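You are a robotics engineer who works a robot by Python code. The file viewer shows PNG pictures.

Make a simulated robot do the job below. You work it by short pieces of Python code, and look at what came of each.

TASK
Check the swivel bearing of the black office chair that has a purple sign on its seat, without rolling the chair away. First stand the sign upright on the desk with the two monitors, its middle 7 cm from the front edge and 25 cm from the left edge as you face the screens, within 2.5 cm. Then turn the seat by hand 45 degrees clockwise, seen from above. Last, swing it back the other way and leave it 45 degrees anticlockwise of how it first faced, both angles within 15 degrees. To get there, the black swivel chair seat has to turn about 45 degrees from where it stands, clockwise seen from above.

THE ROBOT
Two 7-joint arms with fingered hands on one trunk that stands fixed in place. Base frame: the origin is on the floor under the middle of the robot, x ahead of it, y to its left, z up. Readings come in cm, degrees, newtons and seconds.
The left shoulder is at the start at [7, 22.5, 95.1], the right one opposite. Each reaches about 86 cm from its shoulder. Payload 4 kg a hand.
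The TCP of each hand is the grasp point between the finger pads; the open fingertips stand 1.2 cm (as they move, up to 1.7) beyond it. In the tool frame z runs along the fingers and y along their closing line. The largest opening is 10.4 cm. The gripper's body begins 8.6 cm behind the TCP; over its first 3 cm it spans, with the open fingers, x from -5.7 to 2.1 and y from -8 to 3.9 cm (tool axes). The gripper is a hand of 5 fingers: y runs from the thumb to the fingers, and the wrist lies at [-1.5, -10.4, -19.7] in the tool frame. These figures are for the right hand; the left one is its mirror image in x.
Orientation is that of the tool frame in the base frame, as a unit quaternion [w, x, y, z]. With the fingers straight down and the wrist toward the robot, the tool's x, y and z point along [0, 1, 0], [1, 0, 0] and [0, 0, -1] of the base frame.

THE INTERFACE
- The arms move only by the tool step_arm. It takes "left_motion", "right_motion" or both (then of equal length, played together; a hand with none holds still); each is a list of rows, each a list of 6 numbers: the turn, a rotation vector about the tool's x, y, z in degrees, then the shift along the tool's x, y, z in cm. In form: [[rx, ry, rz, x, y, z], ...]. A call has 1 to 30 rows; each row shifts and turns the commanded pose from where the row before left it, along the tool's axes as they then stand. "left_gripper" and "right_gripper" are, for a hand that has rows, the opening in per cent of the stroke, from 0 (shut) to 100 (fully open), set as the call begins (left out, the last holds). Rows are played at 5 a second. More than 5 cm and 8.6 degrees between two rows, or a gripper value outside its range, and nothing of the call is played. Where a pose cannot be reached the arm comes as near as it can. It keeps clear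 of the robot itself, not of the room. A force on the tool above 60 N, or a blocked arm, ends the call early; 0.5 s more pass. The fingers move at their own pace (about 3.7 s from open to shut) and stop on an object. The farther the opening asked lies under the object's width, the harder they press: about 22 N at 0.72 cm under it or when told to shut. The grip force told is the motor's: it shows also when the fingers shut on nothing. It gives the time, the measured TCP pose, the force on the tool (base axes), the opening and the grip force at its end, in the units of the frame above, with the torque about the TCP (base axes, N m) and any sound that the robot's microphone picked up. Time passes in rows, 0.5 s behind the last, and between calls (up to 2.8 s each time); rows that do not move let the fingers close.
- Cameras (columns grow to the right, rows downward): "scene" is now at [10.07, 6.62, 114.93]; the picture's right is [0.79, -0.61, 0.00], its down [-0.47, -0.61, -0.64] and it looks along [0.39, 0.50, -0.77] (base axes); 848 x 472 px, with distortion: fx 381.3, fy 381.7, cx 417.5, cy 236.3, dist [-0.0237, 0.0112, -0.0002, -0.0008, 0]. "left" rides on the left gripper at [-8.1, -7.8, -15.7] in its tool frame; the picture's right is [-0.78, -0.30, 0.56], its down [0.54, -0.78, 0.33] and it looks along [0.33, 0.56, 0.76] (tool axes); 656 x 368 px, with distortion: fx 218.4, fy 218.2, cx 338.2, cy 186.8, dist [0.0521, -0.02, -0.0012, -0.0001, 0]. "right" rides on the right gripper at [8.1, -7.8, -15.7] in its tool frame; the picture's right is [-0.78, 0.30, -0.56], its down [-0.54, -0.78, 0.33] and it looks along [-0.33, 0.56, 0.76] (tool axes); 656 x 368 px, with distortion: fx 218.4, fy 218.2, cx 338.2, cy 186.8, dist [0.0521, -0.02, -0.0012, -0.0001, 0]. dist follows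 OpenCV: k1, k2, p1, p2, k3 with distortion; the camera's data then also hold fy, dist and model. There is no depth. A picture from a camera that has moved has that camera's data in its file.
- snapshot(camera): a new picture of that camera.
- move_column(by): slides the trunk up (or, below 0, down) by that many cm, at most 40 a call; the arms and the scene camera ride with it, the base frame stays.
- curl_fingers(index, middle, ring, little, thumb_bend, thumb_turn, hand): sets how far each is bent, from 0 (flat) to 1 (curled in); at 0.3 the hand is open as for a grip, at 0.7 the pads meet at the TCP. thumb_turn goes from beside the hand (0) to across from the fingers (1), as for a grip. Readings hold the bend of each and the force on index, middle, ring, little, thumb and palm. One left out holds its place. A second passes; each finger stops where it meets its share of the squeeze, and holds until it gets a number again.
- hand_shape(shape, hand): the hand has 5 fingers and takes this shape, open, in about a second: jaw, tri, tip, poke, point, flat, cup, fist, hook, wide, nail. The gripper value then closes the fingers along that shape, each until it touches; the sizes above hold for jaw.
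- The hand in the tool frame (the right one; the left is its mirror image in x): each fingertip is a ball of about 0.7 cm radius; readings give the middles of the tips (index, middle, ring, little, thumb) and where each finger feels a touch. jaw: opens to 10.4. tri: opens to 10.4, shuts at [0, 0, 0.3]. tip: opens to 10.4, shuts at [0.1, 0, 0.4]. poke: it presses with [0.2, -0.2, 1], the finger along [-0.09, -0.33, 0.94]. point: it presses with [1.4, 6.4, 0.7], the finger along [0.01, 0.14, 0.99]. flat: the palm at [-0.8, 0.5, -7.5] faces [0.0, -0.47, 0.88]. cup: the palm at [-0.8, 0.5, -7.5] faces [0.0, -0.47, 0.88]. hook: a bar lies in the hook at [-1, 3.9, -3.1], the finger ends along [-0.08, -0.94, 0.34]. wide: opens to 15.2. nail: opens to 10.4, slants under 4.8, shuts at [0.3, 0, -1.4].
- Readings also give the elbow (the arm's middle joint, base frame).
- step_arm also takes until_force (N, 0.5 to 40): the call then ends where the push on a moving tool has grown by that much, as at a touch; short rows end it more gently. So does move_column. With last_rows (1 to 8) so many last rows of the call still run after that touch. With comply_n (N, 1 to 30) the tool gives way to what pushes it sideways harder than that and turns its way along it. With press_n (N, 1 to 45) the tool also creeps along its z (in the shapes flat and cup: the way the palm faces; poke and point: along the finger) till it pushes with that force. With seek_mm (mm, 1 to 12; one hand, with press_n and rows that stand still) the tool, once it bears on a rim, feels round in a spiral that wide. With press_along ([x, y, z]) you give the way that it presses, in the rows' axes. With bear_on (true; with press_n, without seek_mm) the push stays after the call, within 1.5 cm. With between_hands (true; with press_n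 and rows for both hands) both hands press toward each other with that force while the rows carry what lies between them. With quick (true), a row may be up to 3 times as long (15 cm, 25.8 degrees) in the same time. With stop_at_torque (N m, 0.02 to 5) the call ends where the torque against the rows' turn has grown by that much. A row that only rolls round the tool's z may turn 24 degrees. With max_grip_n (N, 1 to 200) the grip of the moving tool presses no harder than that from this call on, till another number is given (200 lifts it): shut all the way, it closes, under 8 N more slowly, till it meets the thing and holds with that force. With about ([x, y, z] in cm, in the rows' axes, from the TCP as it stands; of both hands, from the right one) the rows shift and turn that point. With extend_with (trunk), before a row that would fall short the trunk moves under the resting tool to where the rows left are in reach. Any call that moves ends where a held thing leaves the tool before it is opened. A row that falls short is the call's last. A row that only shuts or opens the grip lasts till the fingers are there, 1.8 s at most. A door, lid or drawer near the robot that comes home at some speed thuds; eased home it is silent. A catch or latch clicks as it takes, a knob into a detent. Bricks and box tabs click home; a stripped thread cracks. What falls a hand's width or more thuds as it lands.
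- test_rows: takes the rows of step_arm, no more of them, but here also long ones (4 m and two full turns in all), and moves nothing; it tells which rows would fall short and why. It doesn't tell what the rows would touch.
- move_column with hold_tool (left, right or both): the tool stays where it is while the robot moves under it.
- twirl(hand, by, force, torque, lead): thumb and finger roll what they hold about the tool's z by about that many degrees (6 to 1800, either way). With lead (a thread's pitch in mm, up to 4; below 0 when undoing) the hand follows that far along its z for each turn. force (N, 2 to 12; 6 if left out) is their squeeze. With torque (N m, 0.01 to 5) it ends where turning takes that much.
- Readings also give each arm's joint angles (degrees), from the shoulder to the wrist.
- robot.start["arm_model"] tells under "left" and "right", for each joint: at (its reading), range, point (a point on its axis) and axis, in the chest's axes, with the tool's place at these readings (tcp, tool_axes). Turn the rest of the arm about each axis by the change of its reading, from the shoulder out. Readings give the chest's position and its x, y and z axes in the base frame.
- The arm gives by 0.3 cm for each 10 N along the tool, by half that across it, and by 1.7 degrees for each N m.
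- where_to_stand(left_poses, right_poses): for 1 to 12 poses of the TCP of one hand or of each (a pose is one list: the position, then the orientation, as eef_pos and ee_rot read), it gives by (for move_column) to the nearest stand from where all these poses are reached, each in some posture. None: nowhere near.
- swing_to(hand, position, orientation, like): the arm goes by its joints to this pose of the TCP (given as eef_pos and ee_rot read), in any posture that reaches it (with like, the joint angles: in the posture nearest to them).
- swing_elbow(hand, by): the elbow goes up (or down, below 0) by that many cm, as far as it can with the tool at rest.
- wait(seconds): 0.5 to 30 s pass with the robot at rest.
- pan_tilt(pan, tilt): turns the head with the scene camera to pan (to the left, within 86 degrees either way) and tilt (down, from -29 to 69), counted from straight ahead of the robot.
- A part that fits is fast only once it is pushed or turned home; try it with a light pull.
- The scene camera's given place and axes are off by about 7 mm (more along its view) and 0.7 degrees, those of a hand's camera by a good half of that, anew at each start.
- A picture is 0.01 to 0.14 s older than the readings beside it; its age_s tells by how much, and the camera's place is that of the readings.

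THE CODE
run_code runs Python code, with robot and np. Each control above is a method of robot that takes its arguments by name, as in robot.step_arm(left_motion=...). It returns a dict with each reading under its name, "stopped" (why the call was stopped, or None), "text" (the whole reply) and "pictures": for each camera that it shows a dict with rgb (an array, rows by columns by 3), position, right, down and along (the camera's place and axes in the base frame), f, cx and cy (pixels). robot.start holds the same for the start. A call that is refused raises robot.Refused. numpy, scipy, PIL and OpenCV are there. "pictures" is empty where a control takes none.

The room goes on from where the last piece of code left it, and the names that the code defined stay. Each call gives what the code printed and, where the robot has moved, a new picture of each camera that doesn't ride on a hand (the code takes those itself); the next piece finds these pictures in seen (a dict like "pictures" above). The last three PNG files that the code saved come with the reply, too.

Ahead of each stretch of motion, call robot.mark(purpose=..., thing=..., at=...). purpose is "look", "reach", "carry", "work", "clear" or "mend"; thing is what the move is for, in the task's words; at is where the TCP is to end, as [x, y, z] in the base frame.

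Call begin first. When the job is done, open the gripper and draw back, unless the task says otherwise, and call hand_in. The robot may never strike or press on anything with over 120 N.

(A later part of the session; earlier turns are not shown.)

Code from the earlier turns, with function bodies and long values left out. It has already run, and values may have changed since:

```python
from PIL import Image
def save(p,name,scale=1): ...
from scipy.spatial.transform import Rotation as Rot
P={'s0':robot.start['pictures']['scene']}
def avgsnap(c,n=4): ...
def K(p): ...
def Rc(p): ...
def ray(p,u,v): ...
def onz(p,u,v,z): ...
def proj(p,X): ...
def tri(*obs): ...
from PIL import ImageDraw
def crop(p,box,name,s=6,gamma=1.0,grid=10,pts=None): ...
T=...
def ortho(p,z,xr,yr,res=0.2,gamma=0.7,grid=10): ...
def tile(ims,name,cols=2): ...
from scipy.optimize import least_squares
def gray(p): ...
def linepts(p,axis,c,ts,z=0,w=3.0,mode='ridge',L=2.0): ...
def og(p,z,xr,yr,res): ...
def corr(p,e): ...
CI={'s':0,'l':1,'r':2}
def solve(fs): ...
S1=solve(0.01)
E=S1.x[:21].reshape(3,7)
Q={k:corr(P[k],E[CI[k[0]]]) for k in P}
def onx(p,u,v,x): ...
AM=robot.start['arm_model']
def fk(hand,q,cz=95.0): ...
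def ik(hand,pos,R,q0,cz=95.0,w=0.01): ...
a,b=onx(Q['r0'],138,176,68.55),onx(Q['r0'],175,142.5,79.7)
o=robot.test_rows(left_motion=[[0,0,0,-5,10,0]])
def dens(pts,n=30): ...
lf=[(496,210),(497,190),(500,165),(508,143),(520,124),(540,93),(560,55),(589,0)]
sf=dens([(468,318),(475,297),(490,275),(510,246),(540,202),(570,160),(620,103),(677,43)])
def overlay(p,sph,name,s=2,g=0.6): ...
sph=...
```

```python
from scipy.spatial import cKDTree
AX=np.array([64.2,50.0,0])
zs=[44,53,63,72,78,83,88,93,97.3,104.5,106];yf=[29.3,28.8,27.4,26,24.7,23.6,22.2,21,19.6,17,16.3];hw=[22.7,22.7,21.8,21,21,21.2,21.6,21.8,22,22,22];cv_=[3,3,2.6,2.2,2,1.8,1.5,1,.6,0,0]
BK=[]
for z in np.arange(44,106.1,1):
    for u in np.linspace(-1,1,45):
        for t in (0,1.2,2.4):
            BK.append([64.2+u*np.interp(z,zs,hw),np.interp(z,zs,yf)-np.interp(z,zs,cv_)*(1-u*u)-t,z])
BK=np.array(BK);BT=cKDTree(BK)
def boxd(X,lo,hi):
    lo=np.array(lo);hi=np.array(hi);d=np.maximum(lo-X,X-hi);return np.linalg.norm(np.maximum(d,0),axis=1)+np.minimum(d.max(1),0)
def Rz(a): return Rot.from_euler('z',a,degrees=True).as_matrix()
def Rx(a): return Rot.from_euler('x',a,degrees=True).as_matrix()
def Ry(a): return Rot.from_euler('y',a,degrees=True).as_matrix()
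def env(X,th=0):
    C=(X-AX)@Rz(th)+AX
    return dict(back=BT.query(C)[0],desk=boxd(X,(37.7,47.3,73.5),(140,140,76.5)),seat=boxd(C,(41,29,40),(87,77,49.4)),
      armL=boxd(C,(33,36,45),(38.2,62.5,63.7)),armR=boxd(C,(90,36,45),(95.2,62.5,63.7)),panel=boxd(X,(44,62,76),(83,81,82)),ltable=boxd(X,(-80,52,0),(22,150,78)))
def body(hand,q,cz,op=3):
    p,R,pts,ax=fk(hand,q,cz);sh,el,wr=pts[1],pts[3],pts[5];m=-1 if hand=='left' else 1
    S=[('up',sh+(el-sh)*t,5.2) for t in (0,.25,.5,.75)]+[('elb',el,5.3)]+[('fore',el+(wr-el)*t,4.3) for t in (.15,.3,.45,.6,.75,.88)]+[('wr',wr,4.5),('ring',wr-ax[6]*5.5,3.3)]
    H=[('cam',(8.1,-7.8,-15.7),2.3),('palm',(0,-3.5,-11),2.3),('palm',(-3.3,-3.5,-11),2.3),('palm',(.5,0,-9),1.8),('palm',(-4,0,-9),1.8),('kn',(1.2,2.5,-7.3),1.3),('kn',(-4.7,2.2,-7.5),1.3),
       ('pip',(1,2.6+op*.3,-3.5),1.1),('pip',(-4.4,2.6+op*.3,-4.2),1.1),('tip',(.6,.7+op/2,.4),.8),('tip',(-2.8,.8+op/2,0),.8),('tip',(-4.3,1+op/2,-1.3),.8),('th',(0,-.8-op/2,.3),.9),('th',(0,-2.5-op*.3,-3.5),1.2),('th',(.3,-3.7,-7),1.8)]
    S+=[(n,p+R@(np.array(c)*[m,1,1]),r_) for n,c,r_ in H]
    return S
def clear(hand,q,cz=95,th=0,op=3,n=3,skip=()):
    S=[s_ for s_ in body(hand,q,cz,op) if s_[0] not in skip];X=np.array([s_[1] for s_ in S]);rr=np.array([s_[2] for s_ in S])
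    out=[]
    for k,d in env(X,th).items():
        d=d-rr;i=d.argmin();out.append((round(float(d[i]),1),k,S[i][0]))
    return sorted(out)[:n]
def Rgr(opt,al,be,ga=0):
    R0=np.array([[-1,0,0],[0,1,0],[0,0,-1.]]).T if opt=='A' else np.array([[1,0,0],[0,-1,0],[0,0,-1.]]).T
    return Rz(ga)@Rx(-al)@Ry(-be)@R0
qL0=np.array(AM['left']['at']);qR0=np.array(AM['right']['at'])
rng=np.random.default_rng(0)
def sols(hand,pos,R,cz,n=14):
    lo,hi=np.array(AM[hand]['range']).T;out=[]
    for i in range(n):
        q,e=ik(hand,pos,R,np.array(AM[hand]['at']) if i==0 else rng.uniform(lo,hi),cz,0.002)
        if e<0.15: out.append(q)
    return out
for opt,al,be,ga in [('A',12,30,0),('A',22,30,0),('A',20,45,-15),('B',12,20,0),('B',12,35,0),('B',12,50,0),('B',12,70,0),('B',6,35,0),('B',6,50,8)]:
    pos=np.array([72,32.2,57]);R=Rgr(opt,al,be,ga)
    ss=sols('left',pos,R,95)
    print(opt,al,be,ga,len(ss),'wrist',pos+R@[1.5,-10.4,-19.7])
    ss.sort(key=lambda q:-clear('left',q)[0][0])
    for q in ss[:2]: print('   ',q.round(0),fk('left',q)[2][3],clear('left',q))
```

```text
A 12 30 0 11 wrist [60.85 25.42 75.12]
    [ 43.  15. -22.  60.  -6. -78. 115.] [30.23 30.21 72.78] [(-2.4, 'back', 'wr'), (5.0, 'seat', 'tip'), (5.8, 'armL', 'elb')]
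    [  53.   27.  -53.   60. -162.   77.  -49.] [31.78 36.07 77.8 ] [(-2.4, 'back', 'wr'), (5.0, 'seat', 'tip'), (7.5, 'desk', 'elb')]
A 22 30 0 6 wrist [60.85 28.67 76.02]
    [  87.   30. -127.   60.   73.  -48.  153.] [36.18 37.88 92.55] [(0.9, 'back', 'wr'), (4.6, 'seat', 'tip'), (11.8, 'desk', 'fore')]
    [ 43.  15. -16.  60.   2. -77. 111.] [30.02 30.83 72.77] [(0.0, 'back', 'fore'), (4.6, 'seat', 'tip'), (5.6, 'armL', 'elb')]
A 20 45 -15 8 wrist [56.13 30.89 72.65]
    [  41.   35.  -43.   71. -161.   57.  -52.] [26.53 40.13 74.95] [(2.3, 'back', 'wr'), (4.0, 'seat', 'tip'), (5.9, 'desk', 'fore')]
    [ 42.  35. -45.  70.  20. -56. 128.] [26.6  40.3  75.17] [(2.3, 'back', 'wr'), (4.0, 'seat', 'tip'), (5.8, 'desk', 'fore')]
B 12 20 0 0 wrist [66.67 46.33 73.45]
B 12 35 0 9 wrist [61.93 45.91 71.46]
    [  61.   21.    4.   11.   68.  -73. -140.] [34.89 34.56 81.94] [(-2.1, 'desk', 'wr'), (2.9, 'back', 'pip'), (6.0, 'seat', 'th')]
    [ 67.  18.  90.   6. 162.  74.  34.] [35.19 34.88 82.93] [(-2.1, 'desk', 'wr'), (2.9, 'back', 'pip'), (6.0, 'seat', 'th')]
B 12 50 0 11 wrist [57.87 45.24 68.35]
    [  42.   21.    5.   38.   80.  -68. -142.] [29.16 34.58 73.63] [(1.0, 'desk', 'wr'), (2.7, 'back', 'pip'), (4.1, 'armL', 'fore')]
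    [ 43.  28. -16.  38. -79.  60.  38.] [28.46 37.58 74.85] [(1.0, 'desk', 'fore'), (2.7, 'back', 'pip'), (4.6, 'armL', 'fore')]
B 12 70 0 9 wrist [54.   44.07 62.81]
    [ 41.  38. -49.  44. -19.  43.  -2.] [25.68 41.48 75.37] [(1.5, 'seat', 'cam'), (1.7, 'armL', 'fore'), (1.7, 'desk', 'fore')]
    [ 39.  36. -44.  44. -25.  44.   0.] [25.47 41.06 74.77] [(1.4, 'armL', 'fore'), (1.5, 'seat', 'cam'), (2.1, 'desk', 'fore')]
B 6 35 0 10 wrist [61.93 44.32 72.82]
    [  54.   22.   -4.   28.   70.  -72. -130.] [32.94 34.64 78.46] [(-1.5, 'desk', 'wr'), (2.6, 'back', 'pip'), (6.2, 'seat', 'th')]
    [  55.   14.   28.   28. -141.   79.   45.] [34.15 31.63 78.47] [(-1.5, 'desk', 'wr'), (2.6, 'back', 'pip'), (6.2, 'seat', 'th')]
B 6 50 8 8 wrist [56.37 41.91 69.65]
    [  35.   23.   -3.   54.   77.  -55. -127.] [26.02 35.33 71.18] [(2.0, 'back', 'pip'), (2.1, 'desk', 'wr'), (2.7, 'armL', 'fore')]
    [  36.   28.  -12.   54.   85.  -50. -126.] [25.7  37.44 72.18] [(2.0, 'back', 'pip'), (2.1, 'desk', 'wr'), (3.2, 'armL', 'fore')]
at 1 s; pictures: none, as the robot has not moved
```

```python
def RA(be,de,al=12): return Rgr('A',al,be)@Rx(de)
for be in (25,32,40):
  for de in (14,18):
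    pos=np.array([73.5,32.3,57.5]);R=RA(be,de)
    ss=[q for q in sols('left',pos,R,95,16) if q[5]<0]
    print(be,de,'wrist',pos+R@[1.5,-10.4,-19.7],'cam',pos+R@[-8.1,-7.8,-15.7])
    ss.sort(key=lambda q:q[0])
    for q in ss: print('   ',q.round(0),fk('left',q)[2][3],clear('left',q,op=4))
def chairpose(pos,R,th): return Rz(th)@(pos-AX)+AX,Rz(th)@R
for hand,sh,m in [('left',np.array([7,22.5,95]),1.5),('right',np.array([7,-22.5,95]),-1.5)]:
  for opt in 'AB':
    for be,pos in [(0,[47,16.2,103]),(30,[46,16.2,103]),(50,[45,16.5,102]),(90,[45,19,95])]:
      for de in (0,20):
        R=Rgr(opt,-18,be)@Rx(de);o=[]
        for th in (-45,0,38):
            p_,R_=chairpose(np.array(pos),R,th);w=p_+R_@[m,-10.4,-19.7];o.append((w.round(0).tolist(),round(np.linalg.norm(w-sh))))
        print(hand,opt,be,de,o)
```

```text
ore'), (5.0, 'seat', 'tip'), (11.6, 'armL', 'elb')]
    [ 58.  29. -55.  52.  39. -68. 117.] [32.71 37.28 80.35] [(3.0, 'back', 'th'), (5.0, 'seat', 'tip'), (6.5, 'desk', 'elb')]
    [ 64. -15.  71.  52. -61. -58.  63.] [36.37 15.57 81.56] [(-3.7, 'back', 'fore'), (5.0, 'seat', 'tip'), (11.8, 'desk', 'wr')]
    [ 71.  33. -87.  52.  60. -58. 126.] [34.2  38.94 85.83] [(3.0, 'back', 'th'), (5.0, 'seat', 'tip'), (7.7, 'desk', 'elb')]
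    [ 76. -17.  99.  52. -82. -46.  58.] [38.16 15.06 86.94] [(-3.6, 'back', 'fore'), (5.0, 'seat', 'tip'), (11.8, 'desk', 'wr')]
    [  89.   28. -132.   52.   91.  -41.  132.] [36.91 36.52 93.17] [(3.0, 'back', 'th'), (5.0, 'seat', 'tip'), (11.3, 'desk', 'fore')]
25 18 wrist [62.86 32.58 77.13] cam [73.51 33.77 76.76]
    [ 47.  14.  -8.  51.   8. -74.  94.] [31.95 30.35 74.77] [(1.7, 'back', 'fore'), (4.8, 'seat', 'tip'), (7.2, 'armL', 'elb')]
    [ 48.  16. -13.  51.  12. -73.  97.] [31.86 31.41 75.11] [(2.4, 'back', 'fore'), (4.8, 'seat', 'tip'), (7.1, 'armL', 'elb')]
    [ 48.  17. -14.  51.  13. -73.  97.] [31.85 31.65 75.2 ] [(2.6, 'back', 'fore'), (4.8, 'seat', 'tip'), (7.0, 'armL', 'elb')]
    [ 69. -15.  83.  51. -64. -55.  57.] [37.39 16.02 83.77] [(-4.1, 'back', 'fore'), (4.8, 'seat', 'tip'), (10.3, 'desk', 'wr')]
    [  83.   32. -116.   51.   84.  -44.  126.] [35.53 38.67 90.65] [(3.1, 'back', 'th'), (4.8, 'seat', 'tip'), (9.4, 'desk', 'fore')]
32 14 wrist [60.77 30.74 75.77] cam [71.3  32.52 76.68]
    [ 42.  15. -11.  59.   5. -70. 103.] [29.84 30.89 72.61] [(0.9, 'back', 'fore'), (4.7, 'seat', 'tip'), (5.4, 'armL', 'elb')]
    [ 42.  15. -12.  59.   5. -70. 103.] [29.84 30.98 72.64] [(0.9, 'back', 'fore'), (4.7, 'seat', 'tip'), (5.4, 'armL', 'elb')]
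    [ 47.  -8.  34.  59. -29. -65.  76.] [32.01 19.09 73.68] [(-3.6, 'back', 'fore'), (4.7, 'seat', 'tip'), (12.1, 'desk', 'wr')]
    [ 56. -17.  60.  59. -47. -56.  64.] [34.27 14.61 78.11] [(-4.1, 'back', 'fore'), (4.7, 'seat', 'tip'), (12.1, 'desk', 'wr')]
    [ 57.  34. -62.  59.  38. -61. 128.] [31.33 39.58 80.49] [(2.9, 'back', 'wr'), (4.7, 'seat', 'tip'), (5.5, 'desk', 'elb')]
    [ 68.  37. -84.  59.  50. -55. 136.] [32.67 40.64 84.67] [(2.9, 'back', 'wr'), (4.7, 'seat', 'tip'), (6.4, 'desk', 'fore')]
    [  78.   36. -105.   59.   60.  -48.  142.] [34.07 40.37 88.49] [(2.9, 'back', 'wr'), (4.7, 'seat', 'tip'), (8.5, 'desk', 'fore')]
    [ 84. -17. 120.  59. -85. -30.  47.] [38.83 14.67 90.9 ] [(-3.7, 'back', 'fore'), (4.7, 'seat', 'tip'), (12.1, 'desk', 'wr')]
32 18 wrist [60.6  32.28 75.72] cam [71.18 33.74 76.62]
    [ 42.  16.  -9.  59.   9. -69.  99.] [29.68 31.33 72.61] [(1.8, 'back', 'fore'), (4.6, 'seat', 'tip'), (5.3, 'armL', 'elb')]
    [ 49. -10.  42.  59. -29. -64.  69.] [32.79 18.39 74.76] [(-3.8, 'back', 'fore'), (4.6, 'seat', 'tip'), (10.5, 'desk', 'wr')]
    [ 59.  36. -67.  59.  45. -56. 126.] [31.19 40.58 81.49] [(3.1, 'back', 'th'), (4.6, 'seat', 'tip'), (4.9, 'desk', 'fore')]
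    [ 62. -17.  73.  59. -49. -54.  55.] [35.55 14.46 80.45] [(-3.8, 'back', 'fore'), (4.6, 'seat', 'tip'), (10.5, 'desk', 'wr')]
    [ 72.  38. -94.  59.  59. -48. 135.] [32.84 41.31 86.45] [(3.1, 'back', 'th'), (4.6, 'seat', 'tip'), (6.7, 'desk', 'fore')]
    [ 77. -18. 104.  59. -68. -41.  44.] [38.04 14.24 87.27] [(-3.7, 'back', 'fore'), (4.6, 'seat', 'tip'), (10.5, 'desk', 'wr')]
    [  85.   35. -122.   59.   74.  -37.  142.] [34.94 39.89 91.57] [(3.1, 'back', 'th'), (4.6, 'seat', 'tip'), (8.9, 'desk', 'fore')]
    [ 92.  -9. 140.  59. -96. -23.  39.] [39.83 18.79 94.56] [(-3.7, 'back', 'fore'), (4.6, 'seat', 'tip'), (10.5, 'desk', 'wr')]
40 14 wrist [58.45 30.34 73.87] cam [68.7  32.42 76.21]
    [ 36.  13.  -6.  65.  -1. -64. 105.] [27.58 29.81 70.18] [(0.0, 'back', 'fore'), (4.3, 'seat', 'tip'), (5.1, 'armL', 'fore')]
    [ 36.   5.   6.  65.  -9. -63.  96.] [27.95 25.94 69.67] [(-2.0, 'back', 'fore'), (4.3, 'seat', 'tip'), (7.1, 'armL', 'fore')]
    [ 39.  -4.  22.  65. -19. -61.  84.] [28.97 21.05 70.36] [(-3.2, 'back', 'fore'), (4.3, 'seat', 'tip'), (9.9, 'armL', 'fore')]
    [ 43. -11.  37.  65. -28. -57.  75.] [30.31 17.19 72.2 ] [(-4.0, 'back', 'fore'), (4.3, 'seat', 'tip'), (12.3, 'armL', 'fore')]
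    [  74.   39. -103.   65.   45.  -45.  157.] [32.84 41.7  87.37] [(2.1, 'back', 'wr'), (4.3, 'seat', 'tip'), (7.0, 'desk', 'fore')]
40 18 wrist [58.24 31.88 73.79] cam [68.56 33.63 76.12]
    [ 36.  13.  -3.  65.   4. -62. 100.] [27.43 29.98 70.1 ] [(0.8, 'back', 'fore'), (4.2, 'seat', 'tip'), (4.8, 'armL', 'fore')]
    [ 36.  16.  -8.  65.   7. -62. 103.] [27.33 31.32 70.46] [(1.5, 'back', 'fore'), (4.2, 'seat', 'tip'), (4.4, 'armL', 'fore')]
    [ 38.  -2.  21.  65. -12. -61.  82.] [28.85 22.38 70.21] [(-3.0, 'back', 'fore'), (4.2, 'seat', 'tip'), (8.7, 'armL', 'fore')]
    [ 44. -12.  42.  65. -24. -57.  68.] [30.88 17.12 72.81] [(-3.8, 'back', 'fore'), (4.2, 'seat', 'tip'), (10.9, 'desk', 'wr')]
    [ 57.  39. -71.  65.  37. -50. 139.] [29.82 42.09 81.21] [(3.1, 'back', 'th'), (4.2, 'desk', 'fore'), (4.2, 'seat', 'tip')]
left A 0 0 [([16.0, 28.0, 119.0], 26), ([46.0, 0.0, 119.0], 50), ([80.0, -1.0, 119.0], 80)]
left A 0 20 [([20.0, 32.0, 123.0], 33), ([46.0, 6.0, 123.0], 50), ([76.0, 4.0, 123.0], 77)]
left A 30 0 [([9.0, 36.0, 115.0], 25), ([35.0, 1.0, 115.0], 40), ([71.0, -6.0, 115.0], 73)]
left A 30 20 [([13.0, 42.0, 120.0], 32), ([34.0, 8.0, 120.0], 39), ([66.0, -2.0, 120.0], 69)]
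left A 50 0 [([6.0, 42.0, 110.0], 24), ([29.0, 3.0, 110.0], 33), ([65.0, -9.0, 110.0], 68)]
left A 50 20 [([9.0, 48.0, 113.0], 31), ([27.0, 10.0, 113.0], 30), ([60.0, -5.0, 113.0], 62)]
left A 90 0 [([8.0, 49.0, 90.0], 27), ([25.0, 10.0, 90.0], 23), ([58.0, -6.0, 90.0], 59)]
left A 90 20 [([11.0, 56.0, 93.0], 33), ([23.0, 17.0, 93.0], 17), ([52.0, -2.0, 93.0], 51)]
left B 0 0 [([32.0, 40.0, 125.0], 43), ([48.0, 20.0, 125.0], 51), ([70.0, 17.0, 125.0], 70)]
left B 0 20 [([26.0, 34.0, 125.0], 38), ([48.0, 12.0, 125.0], 52), ([75.0, 11.0, 125.0], 75)]
left B 30 0 [([24.0, 48.0, 123.0], 42), ([37.0, 21.0, 123.0], 42), ([61.0, 10.0, 123.0], 62)]
left B 30 20 [([18.0, 44.0, 123.0], 37), ([36.0, 13.0, 123.0], 41), ([65.0, 4.0, 123.0], 67)]
left B 50 0 [([21.0, 54.0, 118.0], 41), ([31.0, 22.0, 118.0], 33), ([55.0, 8.0, 118.0], 56)]
left B 50 20 [([14.0, 50.0, 118.0], 36), ([29.0, 15.0, 118.0], 32), ([58.0, 1.0, 118.0], 60)]
left B 90 0 [([21.0, 62.0, 100.0], 43), ([25.0, 28.0, 100.0], 20), ([47.0, 9.0, 100.0], 42)]
left B 90 20 [([15.0, 59.0, 97.0], 37), ([23.0, 21.0, 97.0], 16), ([49.0, 2.0, 97.0], 47)]
right A 0 0 [([18.0, 26.0, 119.0], 55), ([48.0, 0.0, 119.0], 53), ([82.0, 1.0, 119.0], 83)]
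right A 0 20 [([22.0, 30.0, 123.0], 62), ([48.0, 6.0, 123.0], 58), ([79.0, 6.0, 123.0], 82)]
right A 30 0 [([10.0, 34.0, 117.0], 61), ([37.0, 1.0, 117.0], 44), ([73.0, -5.0, 117.0], 72)]
right A 30 20 [([14.0, 39.0, 121.0], 68), ([36.0, 7.0, 121.0], 49), ([69.0, -1.0, 121.0], 70)]
right A 50 0 [([7.0, 40.0, 112.0], 65), ([31.0, 2.0, 112.0], 38), ([67.0, -8.0, 112.0], 64)]
right A 50 20 [([10.0, 46.0, 116.0], 71), ([29.0, 9.0, 116.0], 44), ([62.0, -4.0, 116.0], 61)]
right A 90 0 [([7.0, 48.0, 93.0], 71), ([25.0, 9.0, 93.0], 36), ([59.0, -7.0, 93.0], 54)]
right A 90 20 [([11.0, 55.0, 95.0], 77), ([23.0, 16.0, 95.0], 41), ([53.0, -2.0, 95.0], 50)]
right B 0 0 [([30.0, 42.0, 125.0], 75), ([46.0, 20.0, 125.0], 65), ([68.0, 15.0, 125.0], 77)]
right B 0 20 [([24.0, 37.0, 125.0], 68), ([46.0, 12.0, 125.0], 60), ([73.0, 9.0, 125.0], 79)]
right B 30 0 [([23.0, 50.0, 122.0], 79), ([35.0, 21.0, 122.0], 58), ([59.0, 9.0, 122.0], 66)]
right B 30 20 [([17.0, 46.0, 121.0], 74), ([34.0, 13.0, 121.0], 52), ([63.0, 2.0, 121.0], 66)]
right B 50 0 [([20.0, 56.0, 116.0], 82), ([29.0, 23.0, 116.0], 55), ([53.0, 7.0, 116.0], 59)]
right B 50 20 [([13.0, 52.0, 115.0], 77), ([27.0, 15.0, 115.0], 47), ([56.0, -0.0, 115.0], 58)]
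right B 90 0 [([22.0, 63.0, 97.0], 87), ([25.0, 29.0, 97.0], 55), ([46.0, 10.0, 97.0], 51)]
right B 90 20 [([15.0, 60.0, 95.0], 83), ([23.0, 22.0, 95.0], 48), ([49.0, 3.0, 95.0], 49)]
at 1 s; pictures: none, as the robot has not moved
```

```python
from scipy.interpolate import PchipInterpolator
from scipy.spatial.transform import Slerp
def q2R(q): return Rot.from_quat([q[1],q[2],q[3],q[0]]).as_matrix()
def R2q(R): q=Rot.from_matrix(R).as_quat(); return [q[3],q[0],q[1],q[2]]
last=dict(robot.start)
def cur(hand): return np.array(last[hand+'_eef_pos'],float),q2R(last[hand+'_ee_rot'])
def path(wps,step=2.5,rstep=5.0,n=None,ease=True):
    ps=np.array([w[0] for w in wps],float);Rs=Rot.from_matrix([w[1] for w in wps])
    d=[max(np.linalg.norm(ps[i+1]-ps[i])/step,np.degrees((Rs[i].inv()*Rs[i+1]).magnitude())/rstep,1e-3) for i in range(len(wps)-1)]
    s_=np.r_[0,np.cumsum(d)];n=n or max(2,int(np.ceil(s_[-1])))
    t=np.linspace(0,1,n+1)
    if ease: t=t-0.45*np.sin(2*np.pi*t)/(2*np.pi)
    t=np.clip(t*s_[-1],0,s_[-1])
    return list(zip(PchipInterpolator(s_,ps)(t),Slerp(s_,Rs)(t).as_matrix()))
def rows(pl):
    return [np.r_[np.degrees(Rot.from_matrix(a[1].T@b[1]).as_rotvec()),a[1].T@(b[0]-a[0])].round(4).tolist() for a,b in zip(pl[:-1],pl[1:])]
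def sim(hand,pl,q=None,cz=95,th=0,op=4,every=2,skip=()):
    q=np.array(last[hand+'_joint angles']) if q is None else q
    for i,(p_,R_) in enumerate(pl):
        q,e=ik(hand,p_,R_,q,cz)
        t_=th[i] if np.ndim(th) else th
        if i%every==0 or i==len(pl)-1: print(i,p_.round(0),q.round(0),'e%.1f'%e,'elb',fk(hand,q,cz)[2][3].round(0),clear(hand,q,cz,t_,op,2,skip))
    return q
def show(o,hands=('left',)):
    global last
    last={**last,**o}
    print('t',o.get('time_s'),'stopped',o['stopped'],'chest',o.get('chest position'))
    for h in hands:
        for k in ['eef_pos','ee_rot','contact_force','torque','grip_width','grasp_force','finger forces','joint angles','elbow']: print(' ',h,k,o.get(h+'_'+k))
    for ln in o['text'].split('\n'):
        if ln.split(':')[0] not in robot.start: print('  >>',ln)
Rg=RA(28,16);G=np.array([73.5,32.3,57.5]);adir=Rgr('A',12,20)[:,2]
print(adir)
W1=G-adir*13
pl=path([cur('left'),(np.array([55,39,88]),Rz(-22)@RA(22,12,8)),(W1,Rg)],2.2,4.0)
print(len(pl),np.abs(np.array(rows(pl))).max(0))
q=sim('left',pl,op=5)
q=sim('left',path([(W1,Rg),(G,Rg)]),q)
print(robot.test_rows(left_motion=rows(pl))['text'],W1+Rg@[-0.59,5.8,0.24])
```

```text
[ 0.34 -0.2  -0.92]
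30 [0.34 2.48 5.22 1.09 1.13 2.2 ]
0 [ 35.  45. 101.] [  14.   90.   42.  111.   97. -108.   21.] e0.0 elb [ 8. 56. 96.] [(13.1, 'ltable', 'elb'), (23.8, 'panel', 'tip')]
2 [ 36.  45. 101.] [  13.   91.   41.  110.   96. -106.   26.] e0.0 elb [ 8. 56. 97.] [(13.9, 'ltable', 'elb'), (23.4, 'panel', 'tip')]
4 [ 37.  44. 101.] [  11.   93.   39.  110.   96. -103.   31.] e0.0 elb [ 8. 55. 98.] [(14.7, 'ltable', 'up'), (23.0, 'panel', 'tip')]
6 [ 39.  44. 100.] [   9.   95.   38.  110.   95. -100.   38.] e0.0 elb [ 8. 55. 99.] [(15.5, 'ltable', 'up'), (21.9, 'back', 'cam')]
8 [41. 43. 99.] [  5.  97.  36. 110.  94. -96.  47.] e0.0 elb [  8.  55. 101.] [(16.5, 'ltable', 'up'), (20.5, 'back', 'cam')]
10 [44. 43. 98.] [  1. 101.  34. 109.  93. -90.  58.] e0.0 elb [  9.  55. 102.] [(17.8, 'ltable', 'up'), (19.3, 'back', 'cam')]
12 [47. 42. 95.] [ -5. 105.  32. 109.  93. -84.  70.] e0.0 elb [ 10.  54. 104.] [(16.8, 'desk', 'tip'), (17.7, 'back', 'th')]
14 [50. 41. 93.] [-13. 110.  31. 107.  93. -77.  84.] e0.0 elb [ 12.  53. 107.] [(14.0, 'desk', 'tip'), (16.2, 'back', 'th')]
16 [53. 40. 90.] [-22. 116.  31. 104.  94. -71.  97.] e0.0 elb [ 14.  52. 108.] [(11.1, 'desk', 'tip'), (14.7, 'back', 'th')]
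18 [56. 39. 87.] [-31. 121.  32. 100.  94. -65. 108.] e0.0 elb [ 18.  50. 109.] [(8.5, 'desk', 'tip'), (13.2, 'back', 'th')]
20 [60. 38. 83.] [-39. 125.  32.  97.  93. -58. 117.] e0.0 elb [ 21.  49. 109.] [(6.2, 'desk', 'tip'), (11.7, 'back', 'th')]
22 [62. 37. 79.] [-47. 129.  33.  93.  91. -52. 124.] e0.0 elb [ 24.  47. 109.] [(4.2, 'desk', 'pip'), (10.3, 'back', 'th')]
24 [65. 36. 76.] [-54. 133.  34.  89.  90. -48. 130.] e0.0 elb [ 27.  46. 108.] [(4.4, 'desk', 'pip'), (9.1, 'back', 'th')]
26 [67. 36. 73.] [-59. 137.  34.  85.  90. -45. 135.] e0.0 elb [ 29.  44. 106.] [(5.1, 'desk', 'kn'), (8.0, 'back', 'th')]
28 [68. 35. 71.] [-64. 140.  35.  80.  90. -42. 138.] e0.0 elb [ 31.  43. 105.] [(5.3, 'desk', 'kn'), (7.1, 'back', 'th')]
29 [69. 35. 69.] [-64. 144.  29.  78.  95. -37. 139.] e0.0 elb [ 32.  41. 105.] [(5.6, 'desk', 'kn'), (6.8, 'back', 'th')]
0 [69. 35. 69.] [-64. 144.  29.  78.  95. -37. 139.] e0.0 elb [ 32.  41. 105.] [(5.6, 'desk', 'kn'), (7.2, 'back', 'th')]
2 [70. 34. 66.] [-64. 145.  25.  80.  92. -32. 144.] e2.6 elb [ 33.  41. 105.] [(5.7, 'desk', 'kn'), (6.9, 'back', 'th')]
4 [72. 33. 61.] [-64. 145.  21.  84.  86. -26. 152.] e7.7 elb [ 32.  41. 105.] [(6.3, 'desk', 'kn'), (6.6, 'back', 'th')]
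6 [74. 32. 58.] [-64. 145.  20.  86.  82. -24. 156.] e10.8 elb [ 32.  41. 105.] [(6.4, 'back', 'th'), (6.7, 'desk', 'kn')]
every row is in reach
left fingertips at the last pose, as now bent (base frame): [[70.5, 39.8, 67.1], [69.1, 39.7, 66.2], [67.4, 39.8, 65.7], [65.2, 40.2, 66.6], [68.4, 29.4, 72.0]] [70.43 39.95 66.99]
at 1 s; pictures: scene
```

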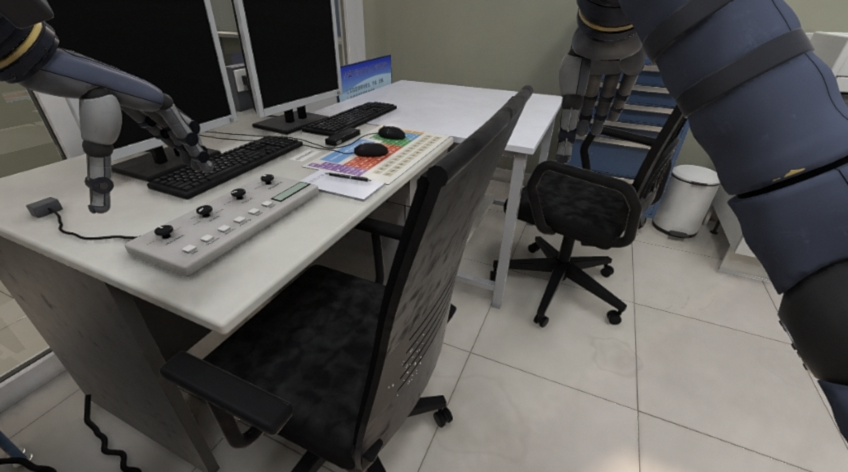

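```python
qG,e=ik('left',G,Rg,np.array([74,35,-95,55,62,-52,130.]));print(qG,e,fk('left',qG)[2][3])
W0=np.array([63,36.5,80.]);RW0=RA(28,14,10)
back=path([(G,Rg),(W1,Rg),(W0,RW0)])
qW=sim('left',back,qG)
for t in np.linspace(0,1,11):
    q=qL0+(qW-qL0)*t;f=fk('left',q);print(f[0].round(0),f[2][3].round(0),f[2][5].round(0),clear('left',q,op=10.4))
pl=path([cur('left'),(np.array([55,39,88]),Rz(-22)@RA(22,12,8)),(W1,Rg),(G,Rg)],n=30)
print(robot.test_rows(left_motion=rows(pl))['text'])
```

```text
[ 73.55  35.44 -94.57  54.95  62.77 -51.84 130.6 ] 0.00019775952292072648 [33.84 40.08 86.93]
0 [74. 32. 58.] [ 74.  35. -95.  55.  63. -52. 131.] e0.0 elb [34. 40. 87.] [(3.0, 'back', 'th'), (4.8, 'seat', 'tip')]
2 [73. 33. 60.] [ 76.  39. -94.  61.  63. -55. 132.] e0.0 elb [33. 42. 88.] [(4.0, 'back', 'th'), (7.6, 'seat', 'tip')]
4 [71. 34. 65.] [ 80.  45. -94.  70.  63. -60. 133.] e0.0 elb [31. 45. 91.] [(5.6, 'back', 'th'), (7.3, 'desk', 'kn')]
6 [69. 35. 71.] [ 86.  52. -93.  80.  64. -67. 133.] e0.0 elb [29. 47. 93.] [(5.4, 'desk', 'kn'), (7.5, 'back', 'th')]
8 [66. 36. 76.] [ 91.  57. -91.  88.  65. -74. 134.] e0.0 elb [27. 49. 95.] [(5.4, 'desk', 'pip'), (9.2, 'back', 'th')]
10 [64. 36. 79.] [ 94.  60. -91.  93.  66. -79. 134.] e0.0 elb [25. 50. 96.] [(5.5, 'desk', 'pip'), (10.2, 'back', 'th')]
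11 [63. 36. 80.] [ 95.  60. -90.  95.  66. -81. 134.] e0.0 elb [25. 50. 97.] [(5.8, 'desk', 'pip'), (10.5, 'back', 'th')]
[ 35.  45. 101.] [ 8. 56. 96.] [ 25.  47. 121.] [(13.1, 'ltable', 'elb'), (23.3, 'panel', 'tip'), (23.9, 'desk', 'tip')]
[38. 45. 99.] [ 9. 56. 95.] [ 28.  48. 119.] [(11.5, 'ltable', 'elb'), (19.7, 'panel', 'tip'), (20.8, 'desk', 'tip')]
[41. 45. 96.] [10. 55. 93.] [ 31.  49. 116.] [(10.0, 'ltable', 'elb'), (16.4, 'panel', 'tip'), (17.3, 'desk', 'tip')]
[44. 44. 93.] [12. 55. 92.] [ 34.  49. 113.] [(8.9, 'ltable', 'elb'), (13.8, 'desk', 'tip'), (14.1, 'panel', 'tip')]
[47. 43. 91.] [14. 55. 91.] [ 37.  48. 110.] [(8.1, 'ltable', 'elb'), (10.6, 'desk', 'tip'), (13.2, 'panel', 'tip')]
[50. 41. 88.] [16. 54. 91.] [ 41.  46. 108.] [(7.7, 'desk', 'tip'), (7.8, 'ltable', 'elb'), (12.9, 'panel', 'pip')]
[53. 39. 86.] [18. 54. 91.] [ 44.  44. 106.] [(5.4, 'desk', 'tip'), (8.0, 'ltable', 'elb'), (12.1, 'back', 'th')]
[56. 38. 84.] [20. 53. 92.] [ 46.  41. 104.] [(4.2, 'desk', 'tip'), (8.6, 'ltable', 'elb'), (10.1, 'back', 'th')]
[59. 36. 82.] [22. 52. 93.] [ 48.  39. 102.] [(4.2, 'desk', 'tip'), (8.5, 'back', 'th'), (9.8, 'ltable', 'elb')]
[61. 36. 81.] [24. 51. 95.] [ 50.  36. 100.] [(4.3, 'desk', 'pip'), (7.7, 'back', 'th'), (11.5, 'ltable', 'elb')]
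[63. 37. 80.] [25. 50. 97.] [51. 34. 99.] [(3.9, 'desk', 'pip'), (7.9, 'back', 'th'), (13.7, 'ltable', 'elb')]
every row is in reach
left fingertips at the last pose, as now bent (base frame): [[75.0, 37.2, 55.2], [73.6, 37.1, 54.3], [71.9, 37.2, 53.8], [69.7, 37.7, 54.7], [72.9, 26.8, 60.1]]
at 1 s; pictures: scene
```

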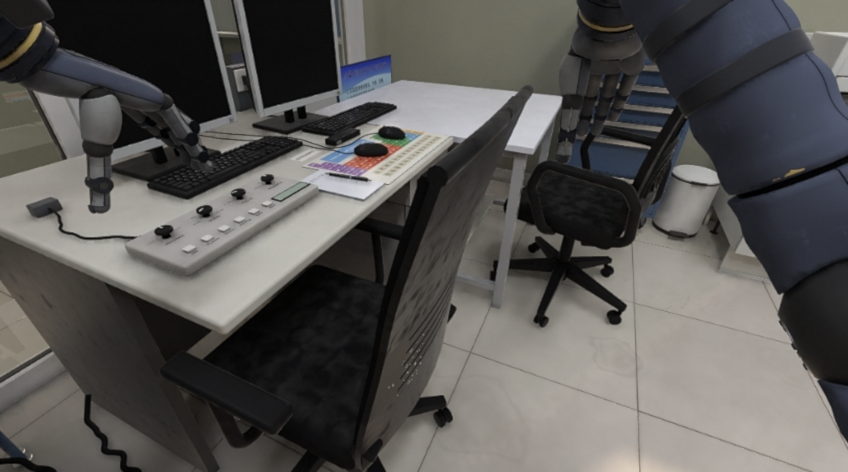

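```python
W0=np.array([61.5,36.5,84.]);qW,e=ik('left',W0,RW0,qW);print(qW,e)
robot.mark(purpose="reach",thing="purple sign",at=G.tolist())
o=robot.swing_to(hand='left',position=W0.tolist(),orientation=R2q(RW0),like=qW.tolist());show(o)
def snap(k,c,n=3):
    P[k]=avgsnap(c,n);Q[k]=corr(P[k],E[CI[k[0]]]);return Q[k]
snap('l1','left')
SG=np.array([[68.55,30.55,49.4],[79.7,30.55,49.4],[79.7,32.8,59.8],[68.55,32.8,59.8],[68.5,35.55,49.4],[79.7,35.55,49.4]])
crop(Q['l1'],(0,0,656,368),'a.png',2,0.55,40,SG)
print(proj(Q['l1'],SG))
```

```text
[ 99.34  61.88 -88.33  97.21  68.84 -86.26 132.7 ] 0.001785093980962853
t 5.3 stopped None chest [0.03, 0.09, 94.96]
  left eef_pos [61.4, 36.52, 84.0]
  left ee_rot [0.24, 0.007, 0.949, -0.203]
  left contact_force [0.1, -1.4, 1.1]
  left torque [0.03, 0.0, -0.03]
  left grip_width 10.34
  left grasp_force 0.1
  left finger forces [0.1, 0.0, 0.0, 0.0, 0.0, 0.0]
  left joint angles [96.3, 61.8, -84.2, 97.2, 67.7, -87.8, 132.1]
  left elbow [24.3, 50.46, 96.94]
[[374.61 242.87]
 [415.26 222.84]
 [428.72 209.59]
 [379.03 233.82]
 [364.94 223.71]
 [405.17 204.37]]
at 5 s; pictures: scene, a.png
```

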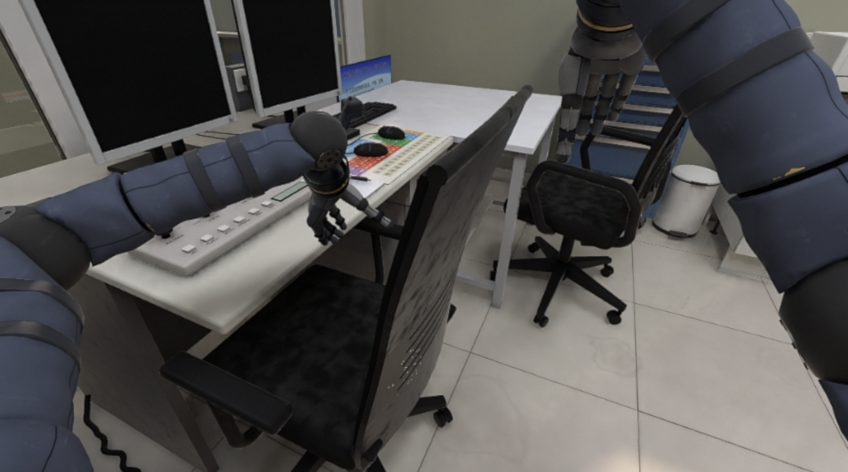

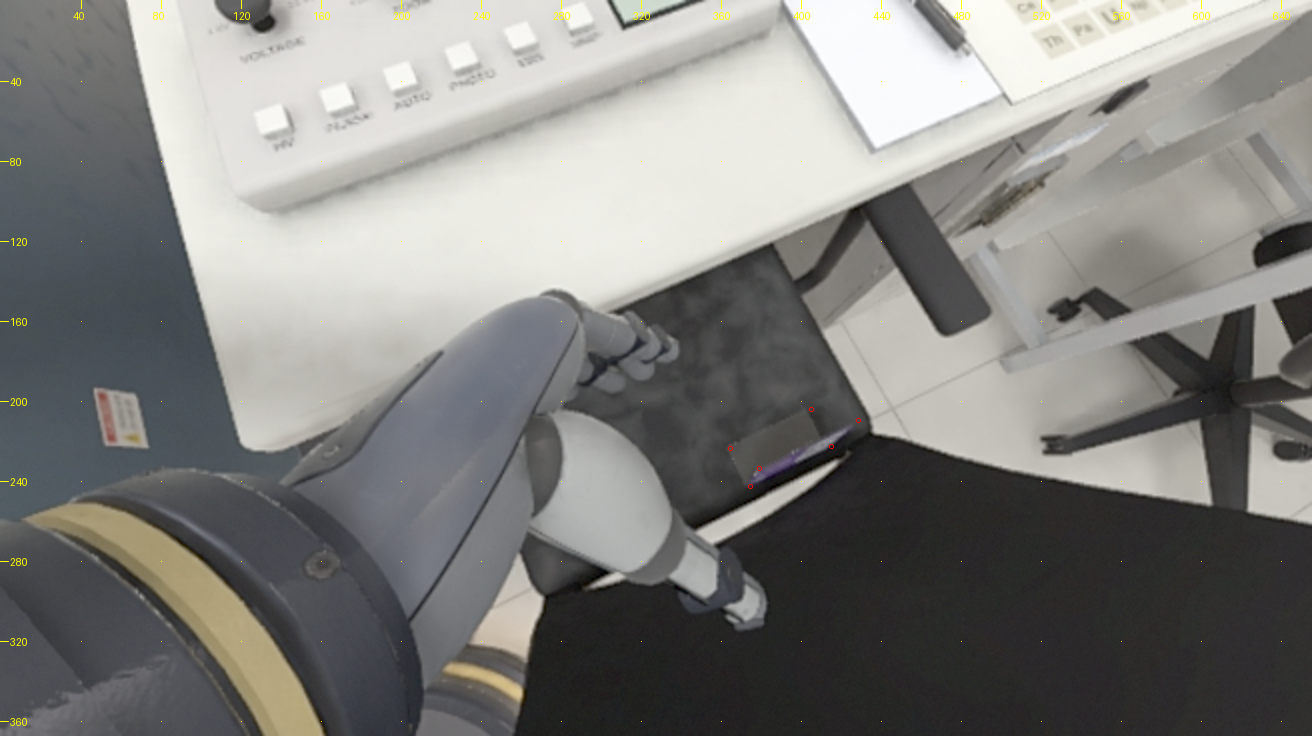

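```python
crop(Q['l1'],(350,190,450,260),'a.png',12,0.55,10,SG)
snap('r1','right');snap('s2','scene')
crop(Q['r1'],(0,0,370,368),'b.png',3,0.55,20,SG)
tile([ortho(Q[k],76.5,(30,100),(40,80),0.09,1.5,5) for k in ['s1','l1','l0','r0']],'c.png')
```

```text
at 5 s; pictures: a.png, b.png, c.png
```

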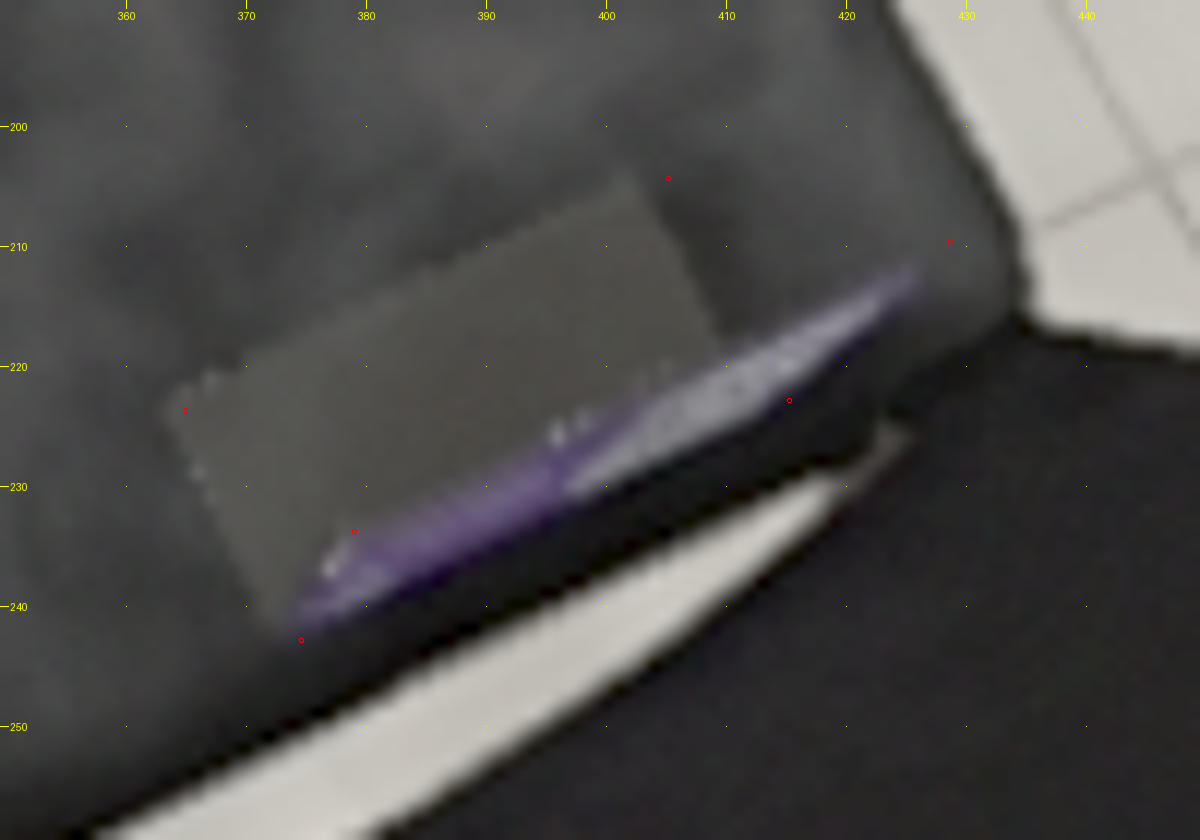

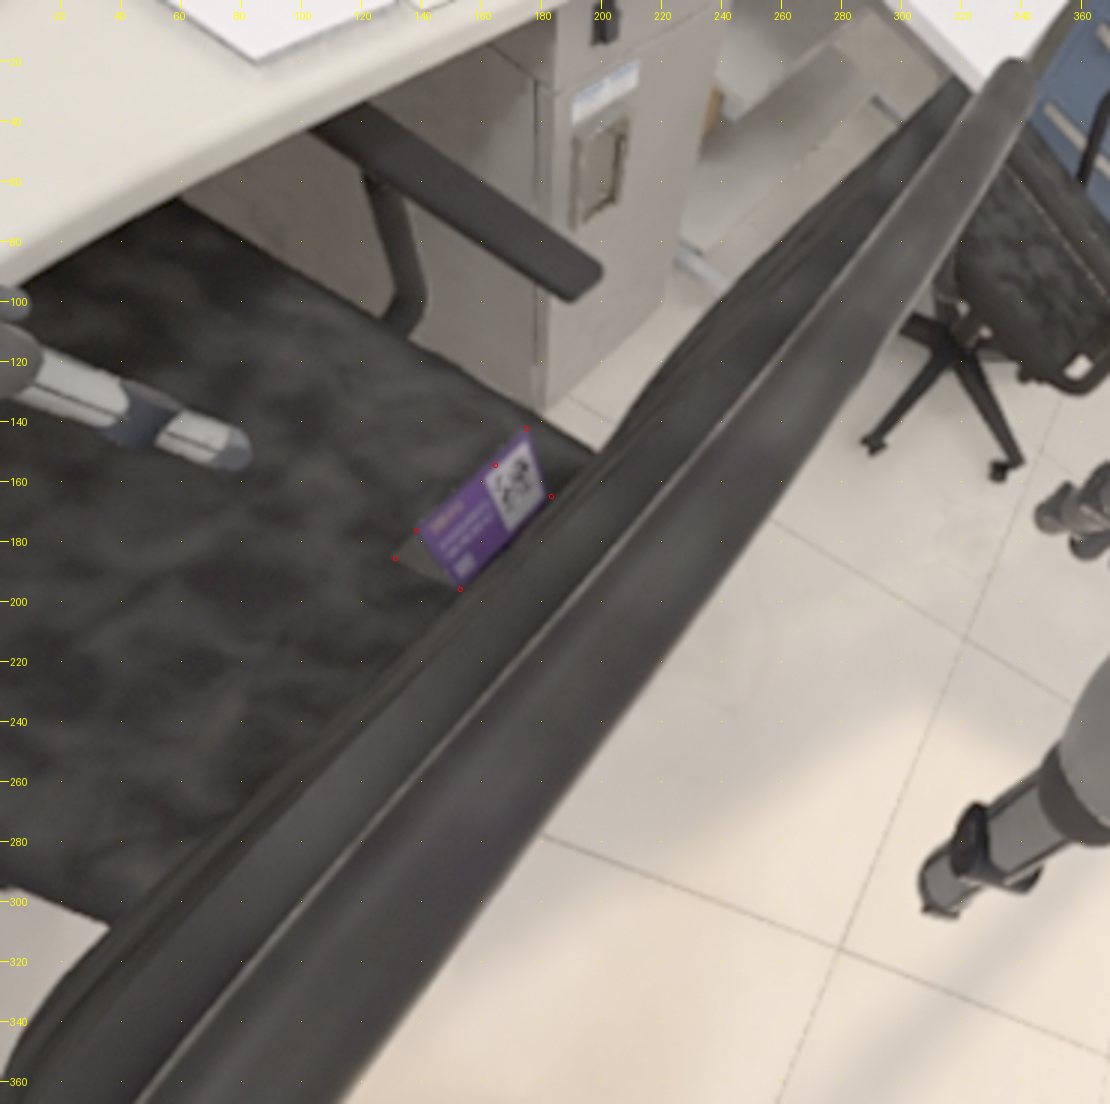

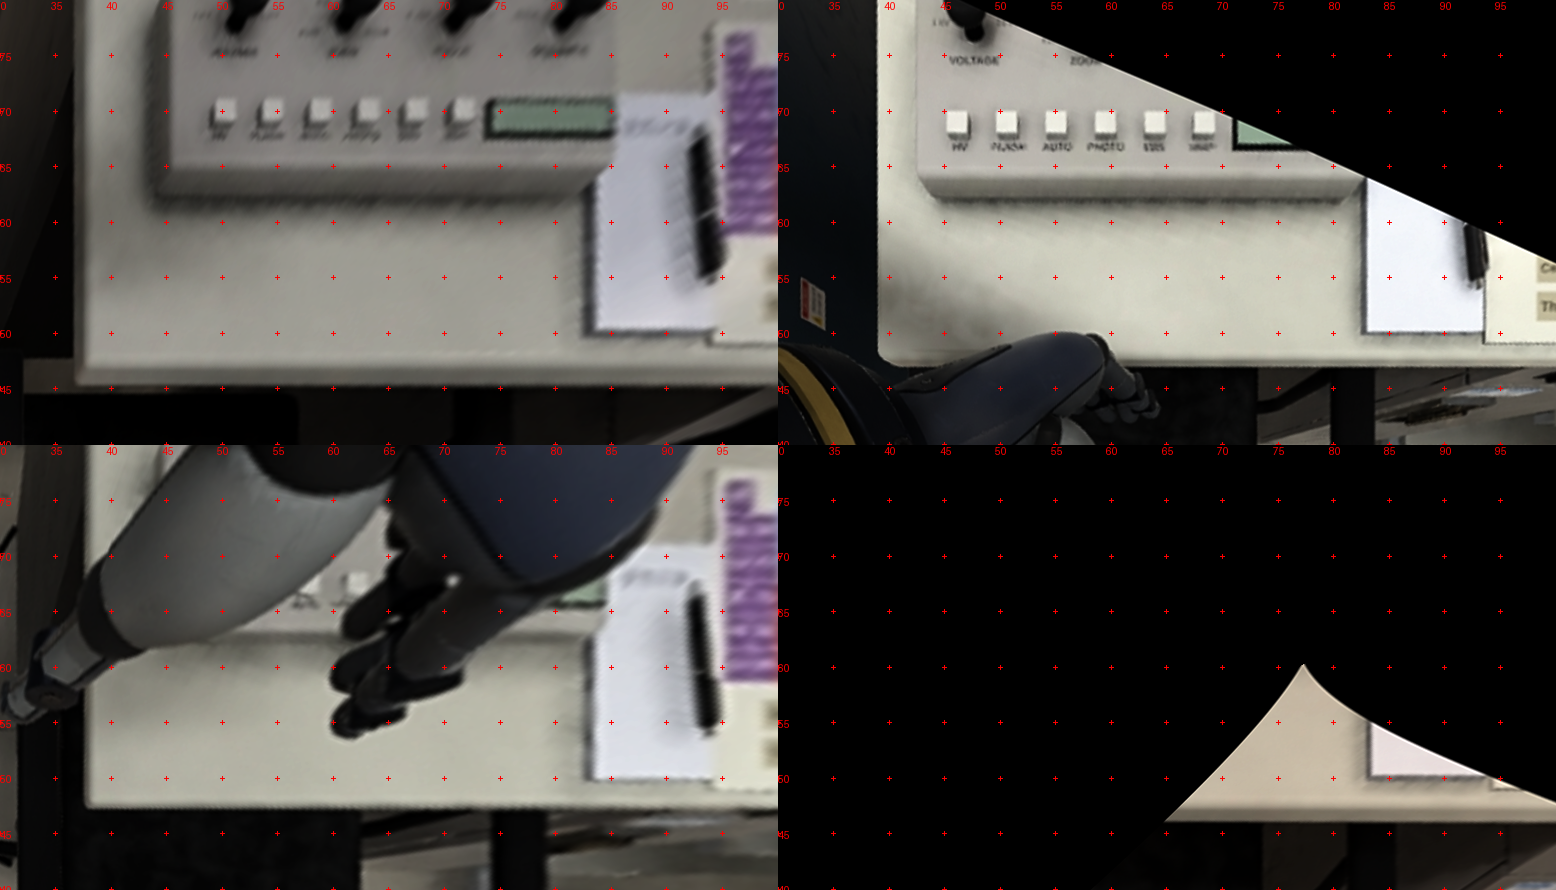

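```python
G=np.array([73.3,32.3,57.5]);W2=G-adir*7.5
pl=path([cur('left'),(G-adir*14,Rg),(W2,Rg)],1.6,4)
sim('left',pl,op=6,every=4)
o=robot.step_arm(left_motion=rows(pl),left_gripper=38);show(o)
snap('l2','left');snap('r2','right')
crop(Q['l2'],(240,100,560,340),'a.png',4,0.55,20,SG)
crop(Q['r2'],(40,80,240,260),'b.png',5,0.55,20,SG)
print(clear('left',last['left_joint angles'],op=4,n=5),o['left_fingertips'])
```

```text
0 [61. 37. 84.] [ 96.  62. -84.  97.  68. -88. 132.] e0.0 elb [24. 51. 97.] [(7.8, 'desk', 'tip'), (10.4, 'back', 'th')]
4 [64. 36. 80.] [ 92.  59. -86.  93.  66. -82. 132.] e0.0 elb [26. 50. 96.] [(5.3, 'desk', 'pip'), (9.5, 'back', 'th')]
8 [68. 35. 72.] [ 85.  54. -88.  83.  63. -71. 132.] e0.0 elb [28. 48. 93.] [(5.2, 'desk', 'kn'), (7.3, 'back', 'th')]
12 [70. 34. 66.] [ 79.  47. -89.  74.  61. -63. 132.] e0.0 elb [30. 46. 90.] [(5.3, 'back', 'th'), (6.5, 'desk', 'kn')]
14 [71. 34. 64.] [ 77.  45. -90.  71.  61. -61. 132.] e0.0 elb [31. 45. 90.] [(4.6, 'back', 'th'), (7.6, 'desk', 'kn')]
t 8.4 stopped None chest [-0.01, 0.04, 95.08]
  left eef_pos [70.96, 34.1, 64.17]
  left ee_rot [0.244, 0.008, 0.942, -0.232]
  left contact_force [1.3, -0.4, -1.6]
  left torque [-0.02, -0.04, -0.02]
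  left grip_width 4.0
  left grasp_force 0.1
  left finger forces [0.1, 0.0, 0.0, 0.0, 0.0, 0.0]
  left joint angles [76.1, 45.2, -87.8, 70.2, 59.5, -61.6, 131.7]
  left elbow [30.89, 44.64, 89.09]
  >> left joints allow a turn about the tool's z of: [150.0, -60.0]
[(5.7, 'back', 'th'), (7.5, 'desk', 'kn'), (10.8, 'ltable', 'elb'), (11.5, 'seat', 'tip'), (17.2, 'armR', 'tip')] [[-0.64, 2.59, 0.46], [1.1, 2.69, 0.38], [2.74, 2.73, 0.02], [4.24, 3.01, -1.19], [0.01, -2.82, 0.4]]
at 8 s; pictures: scene, a.png, b.png
```

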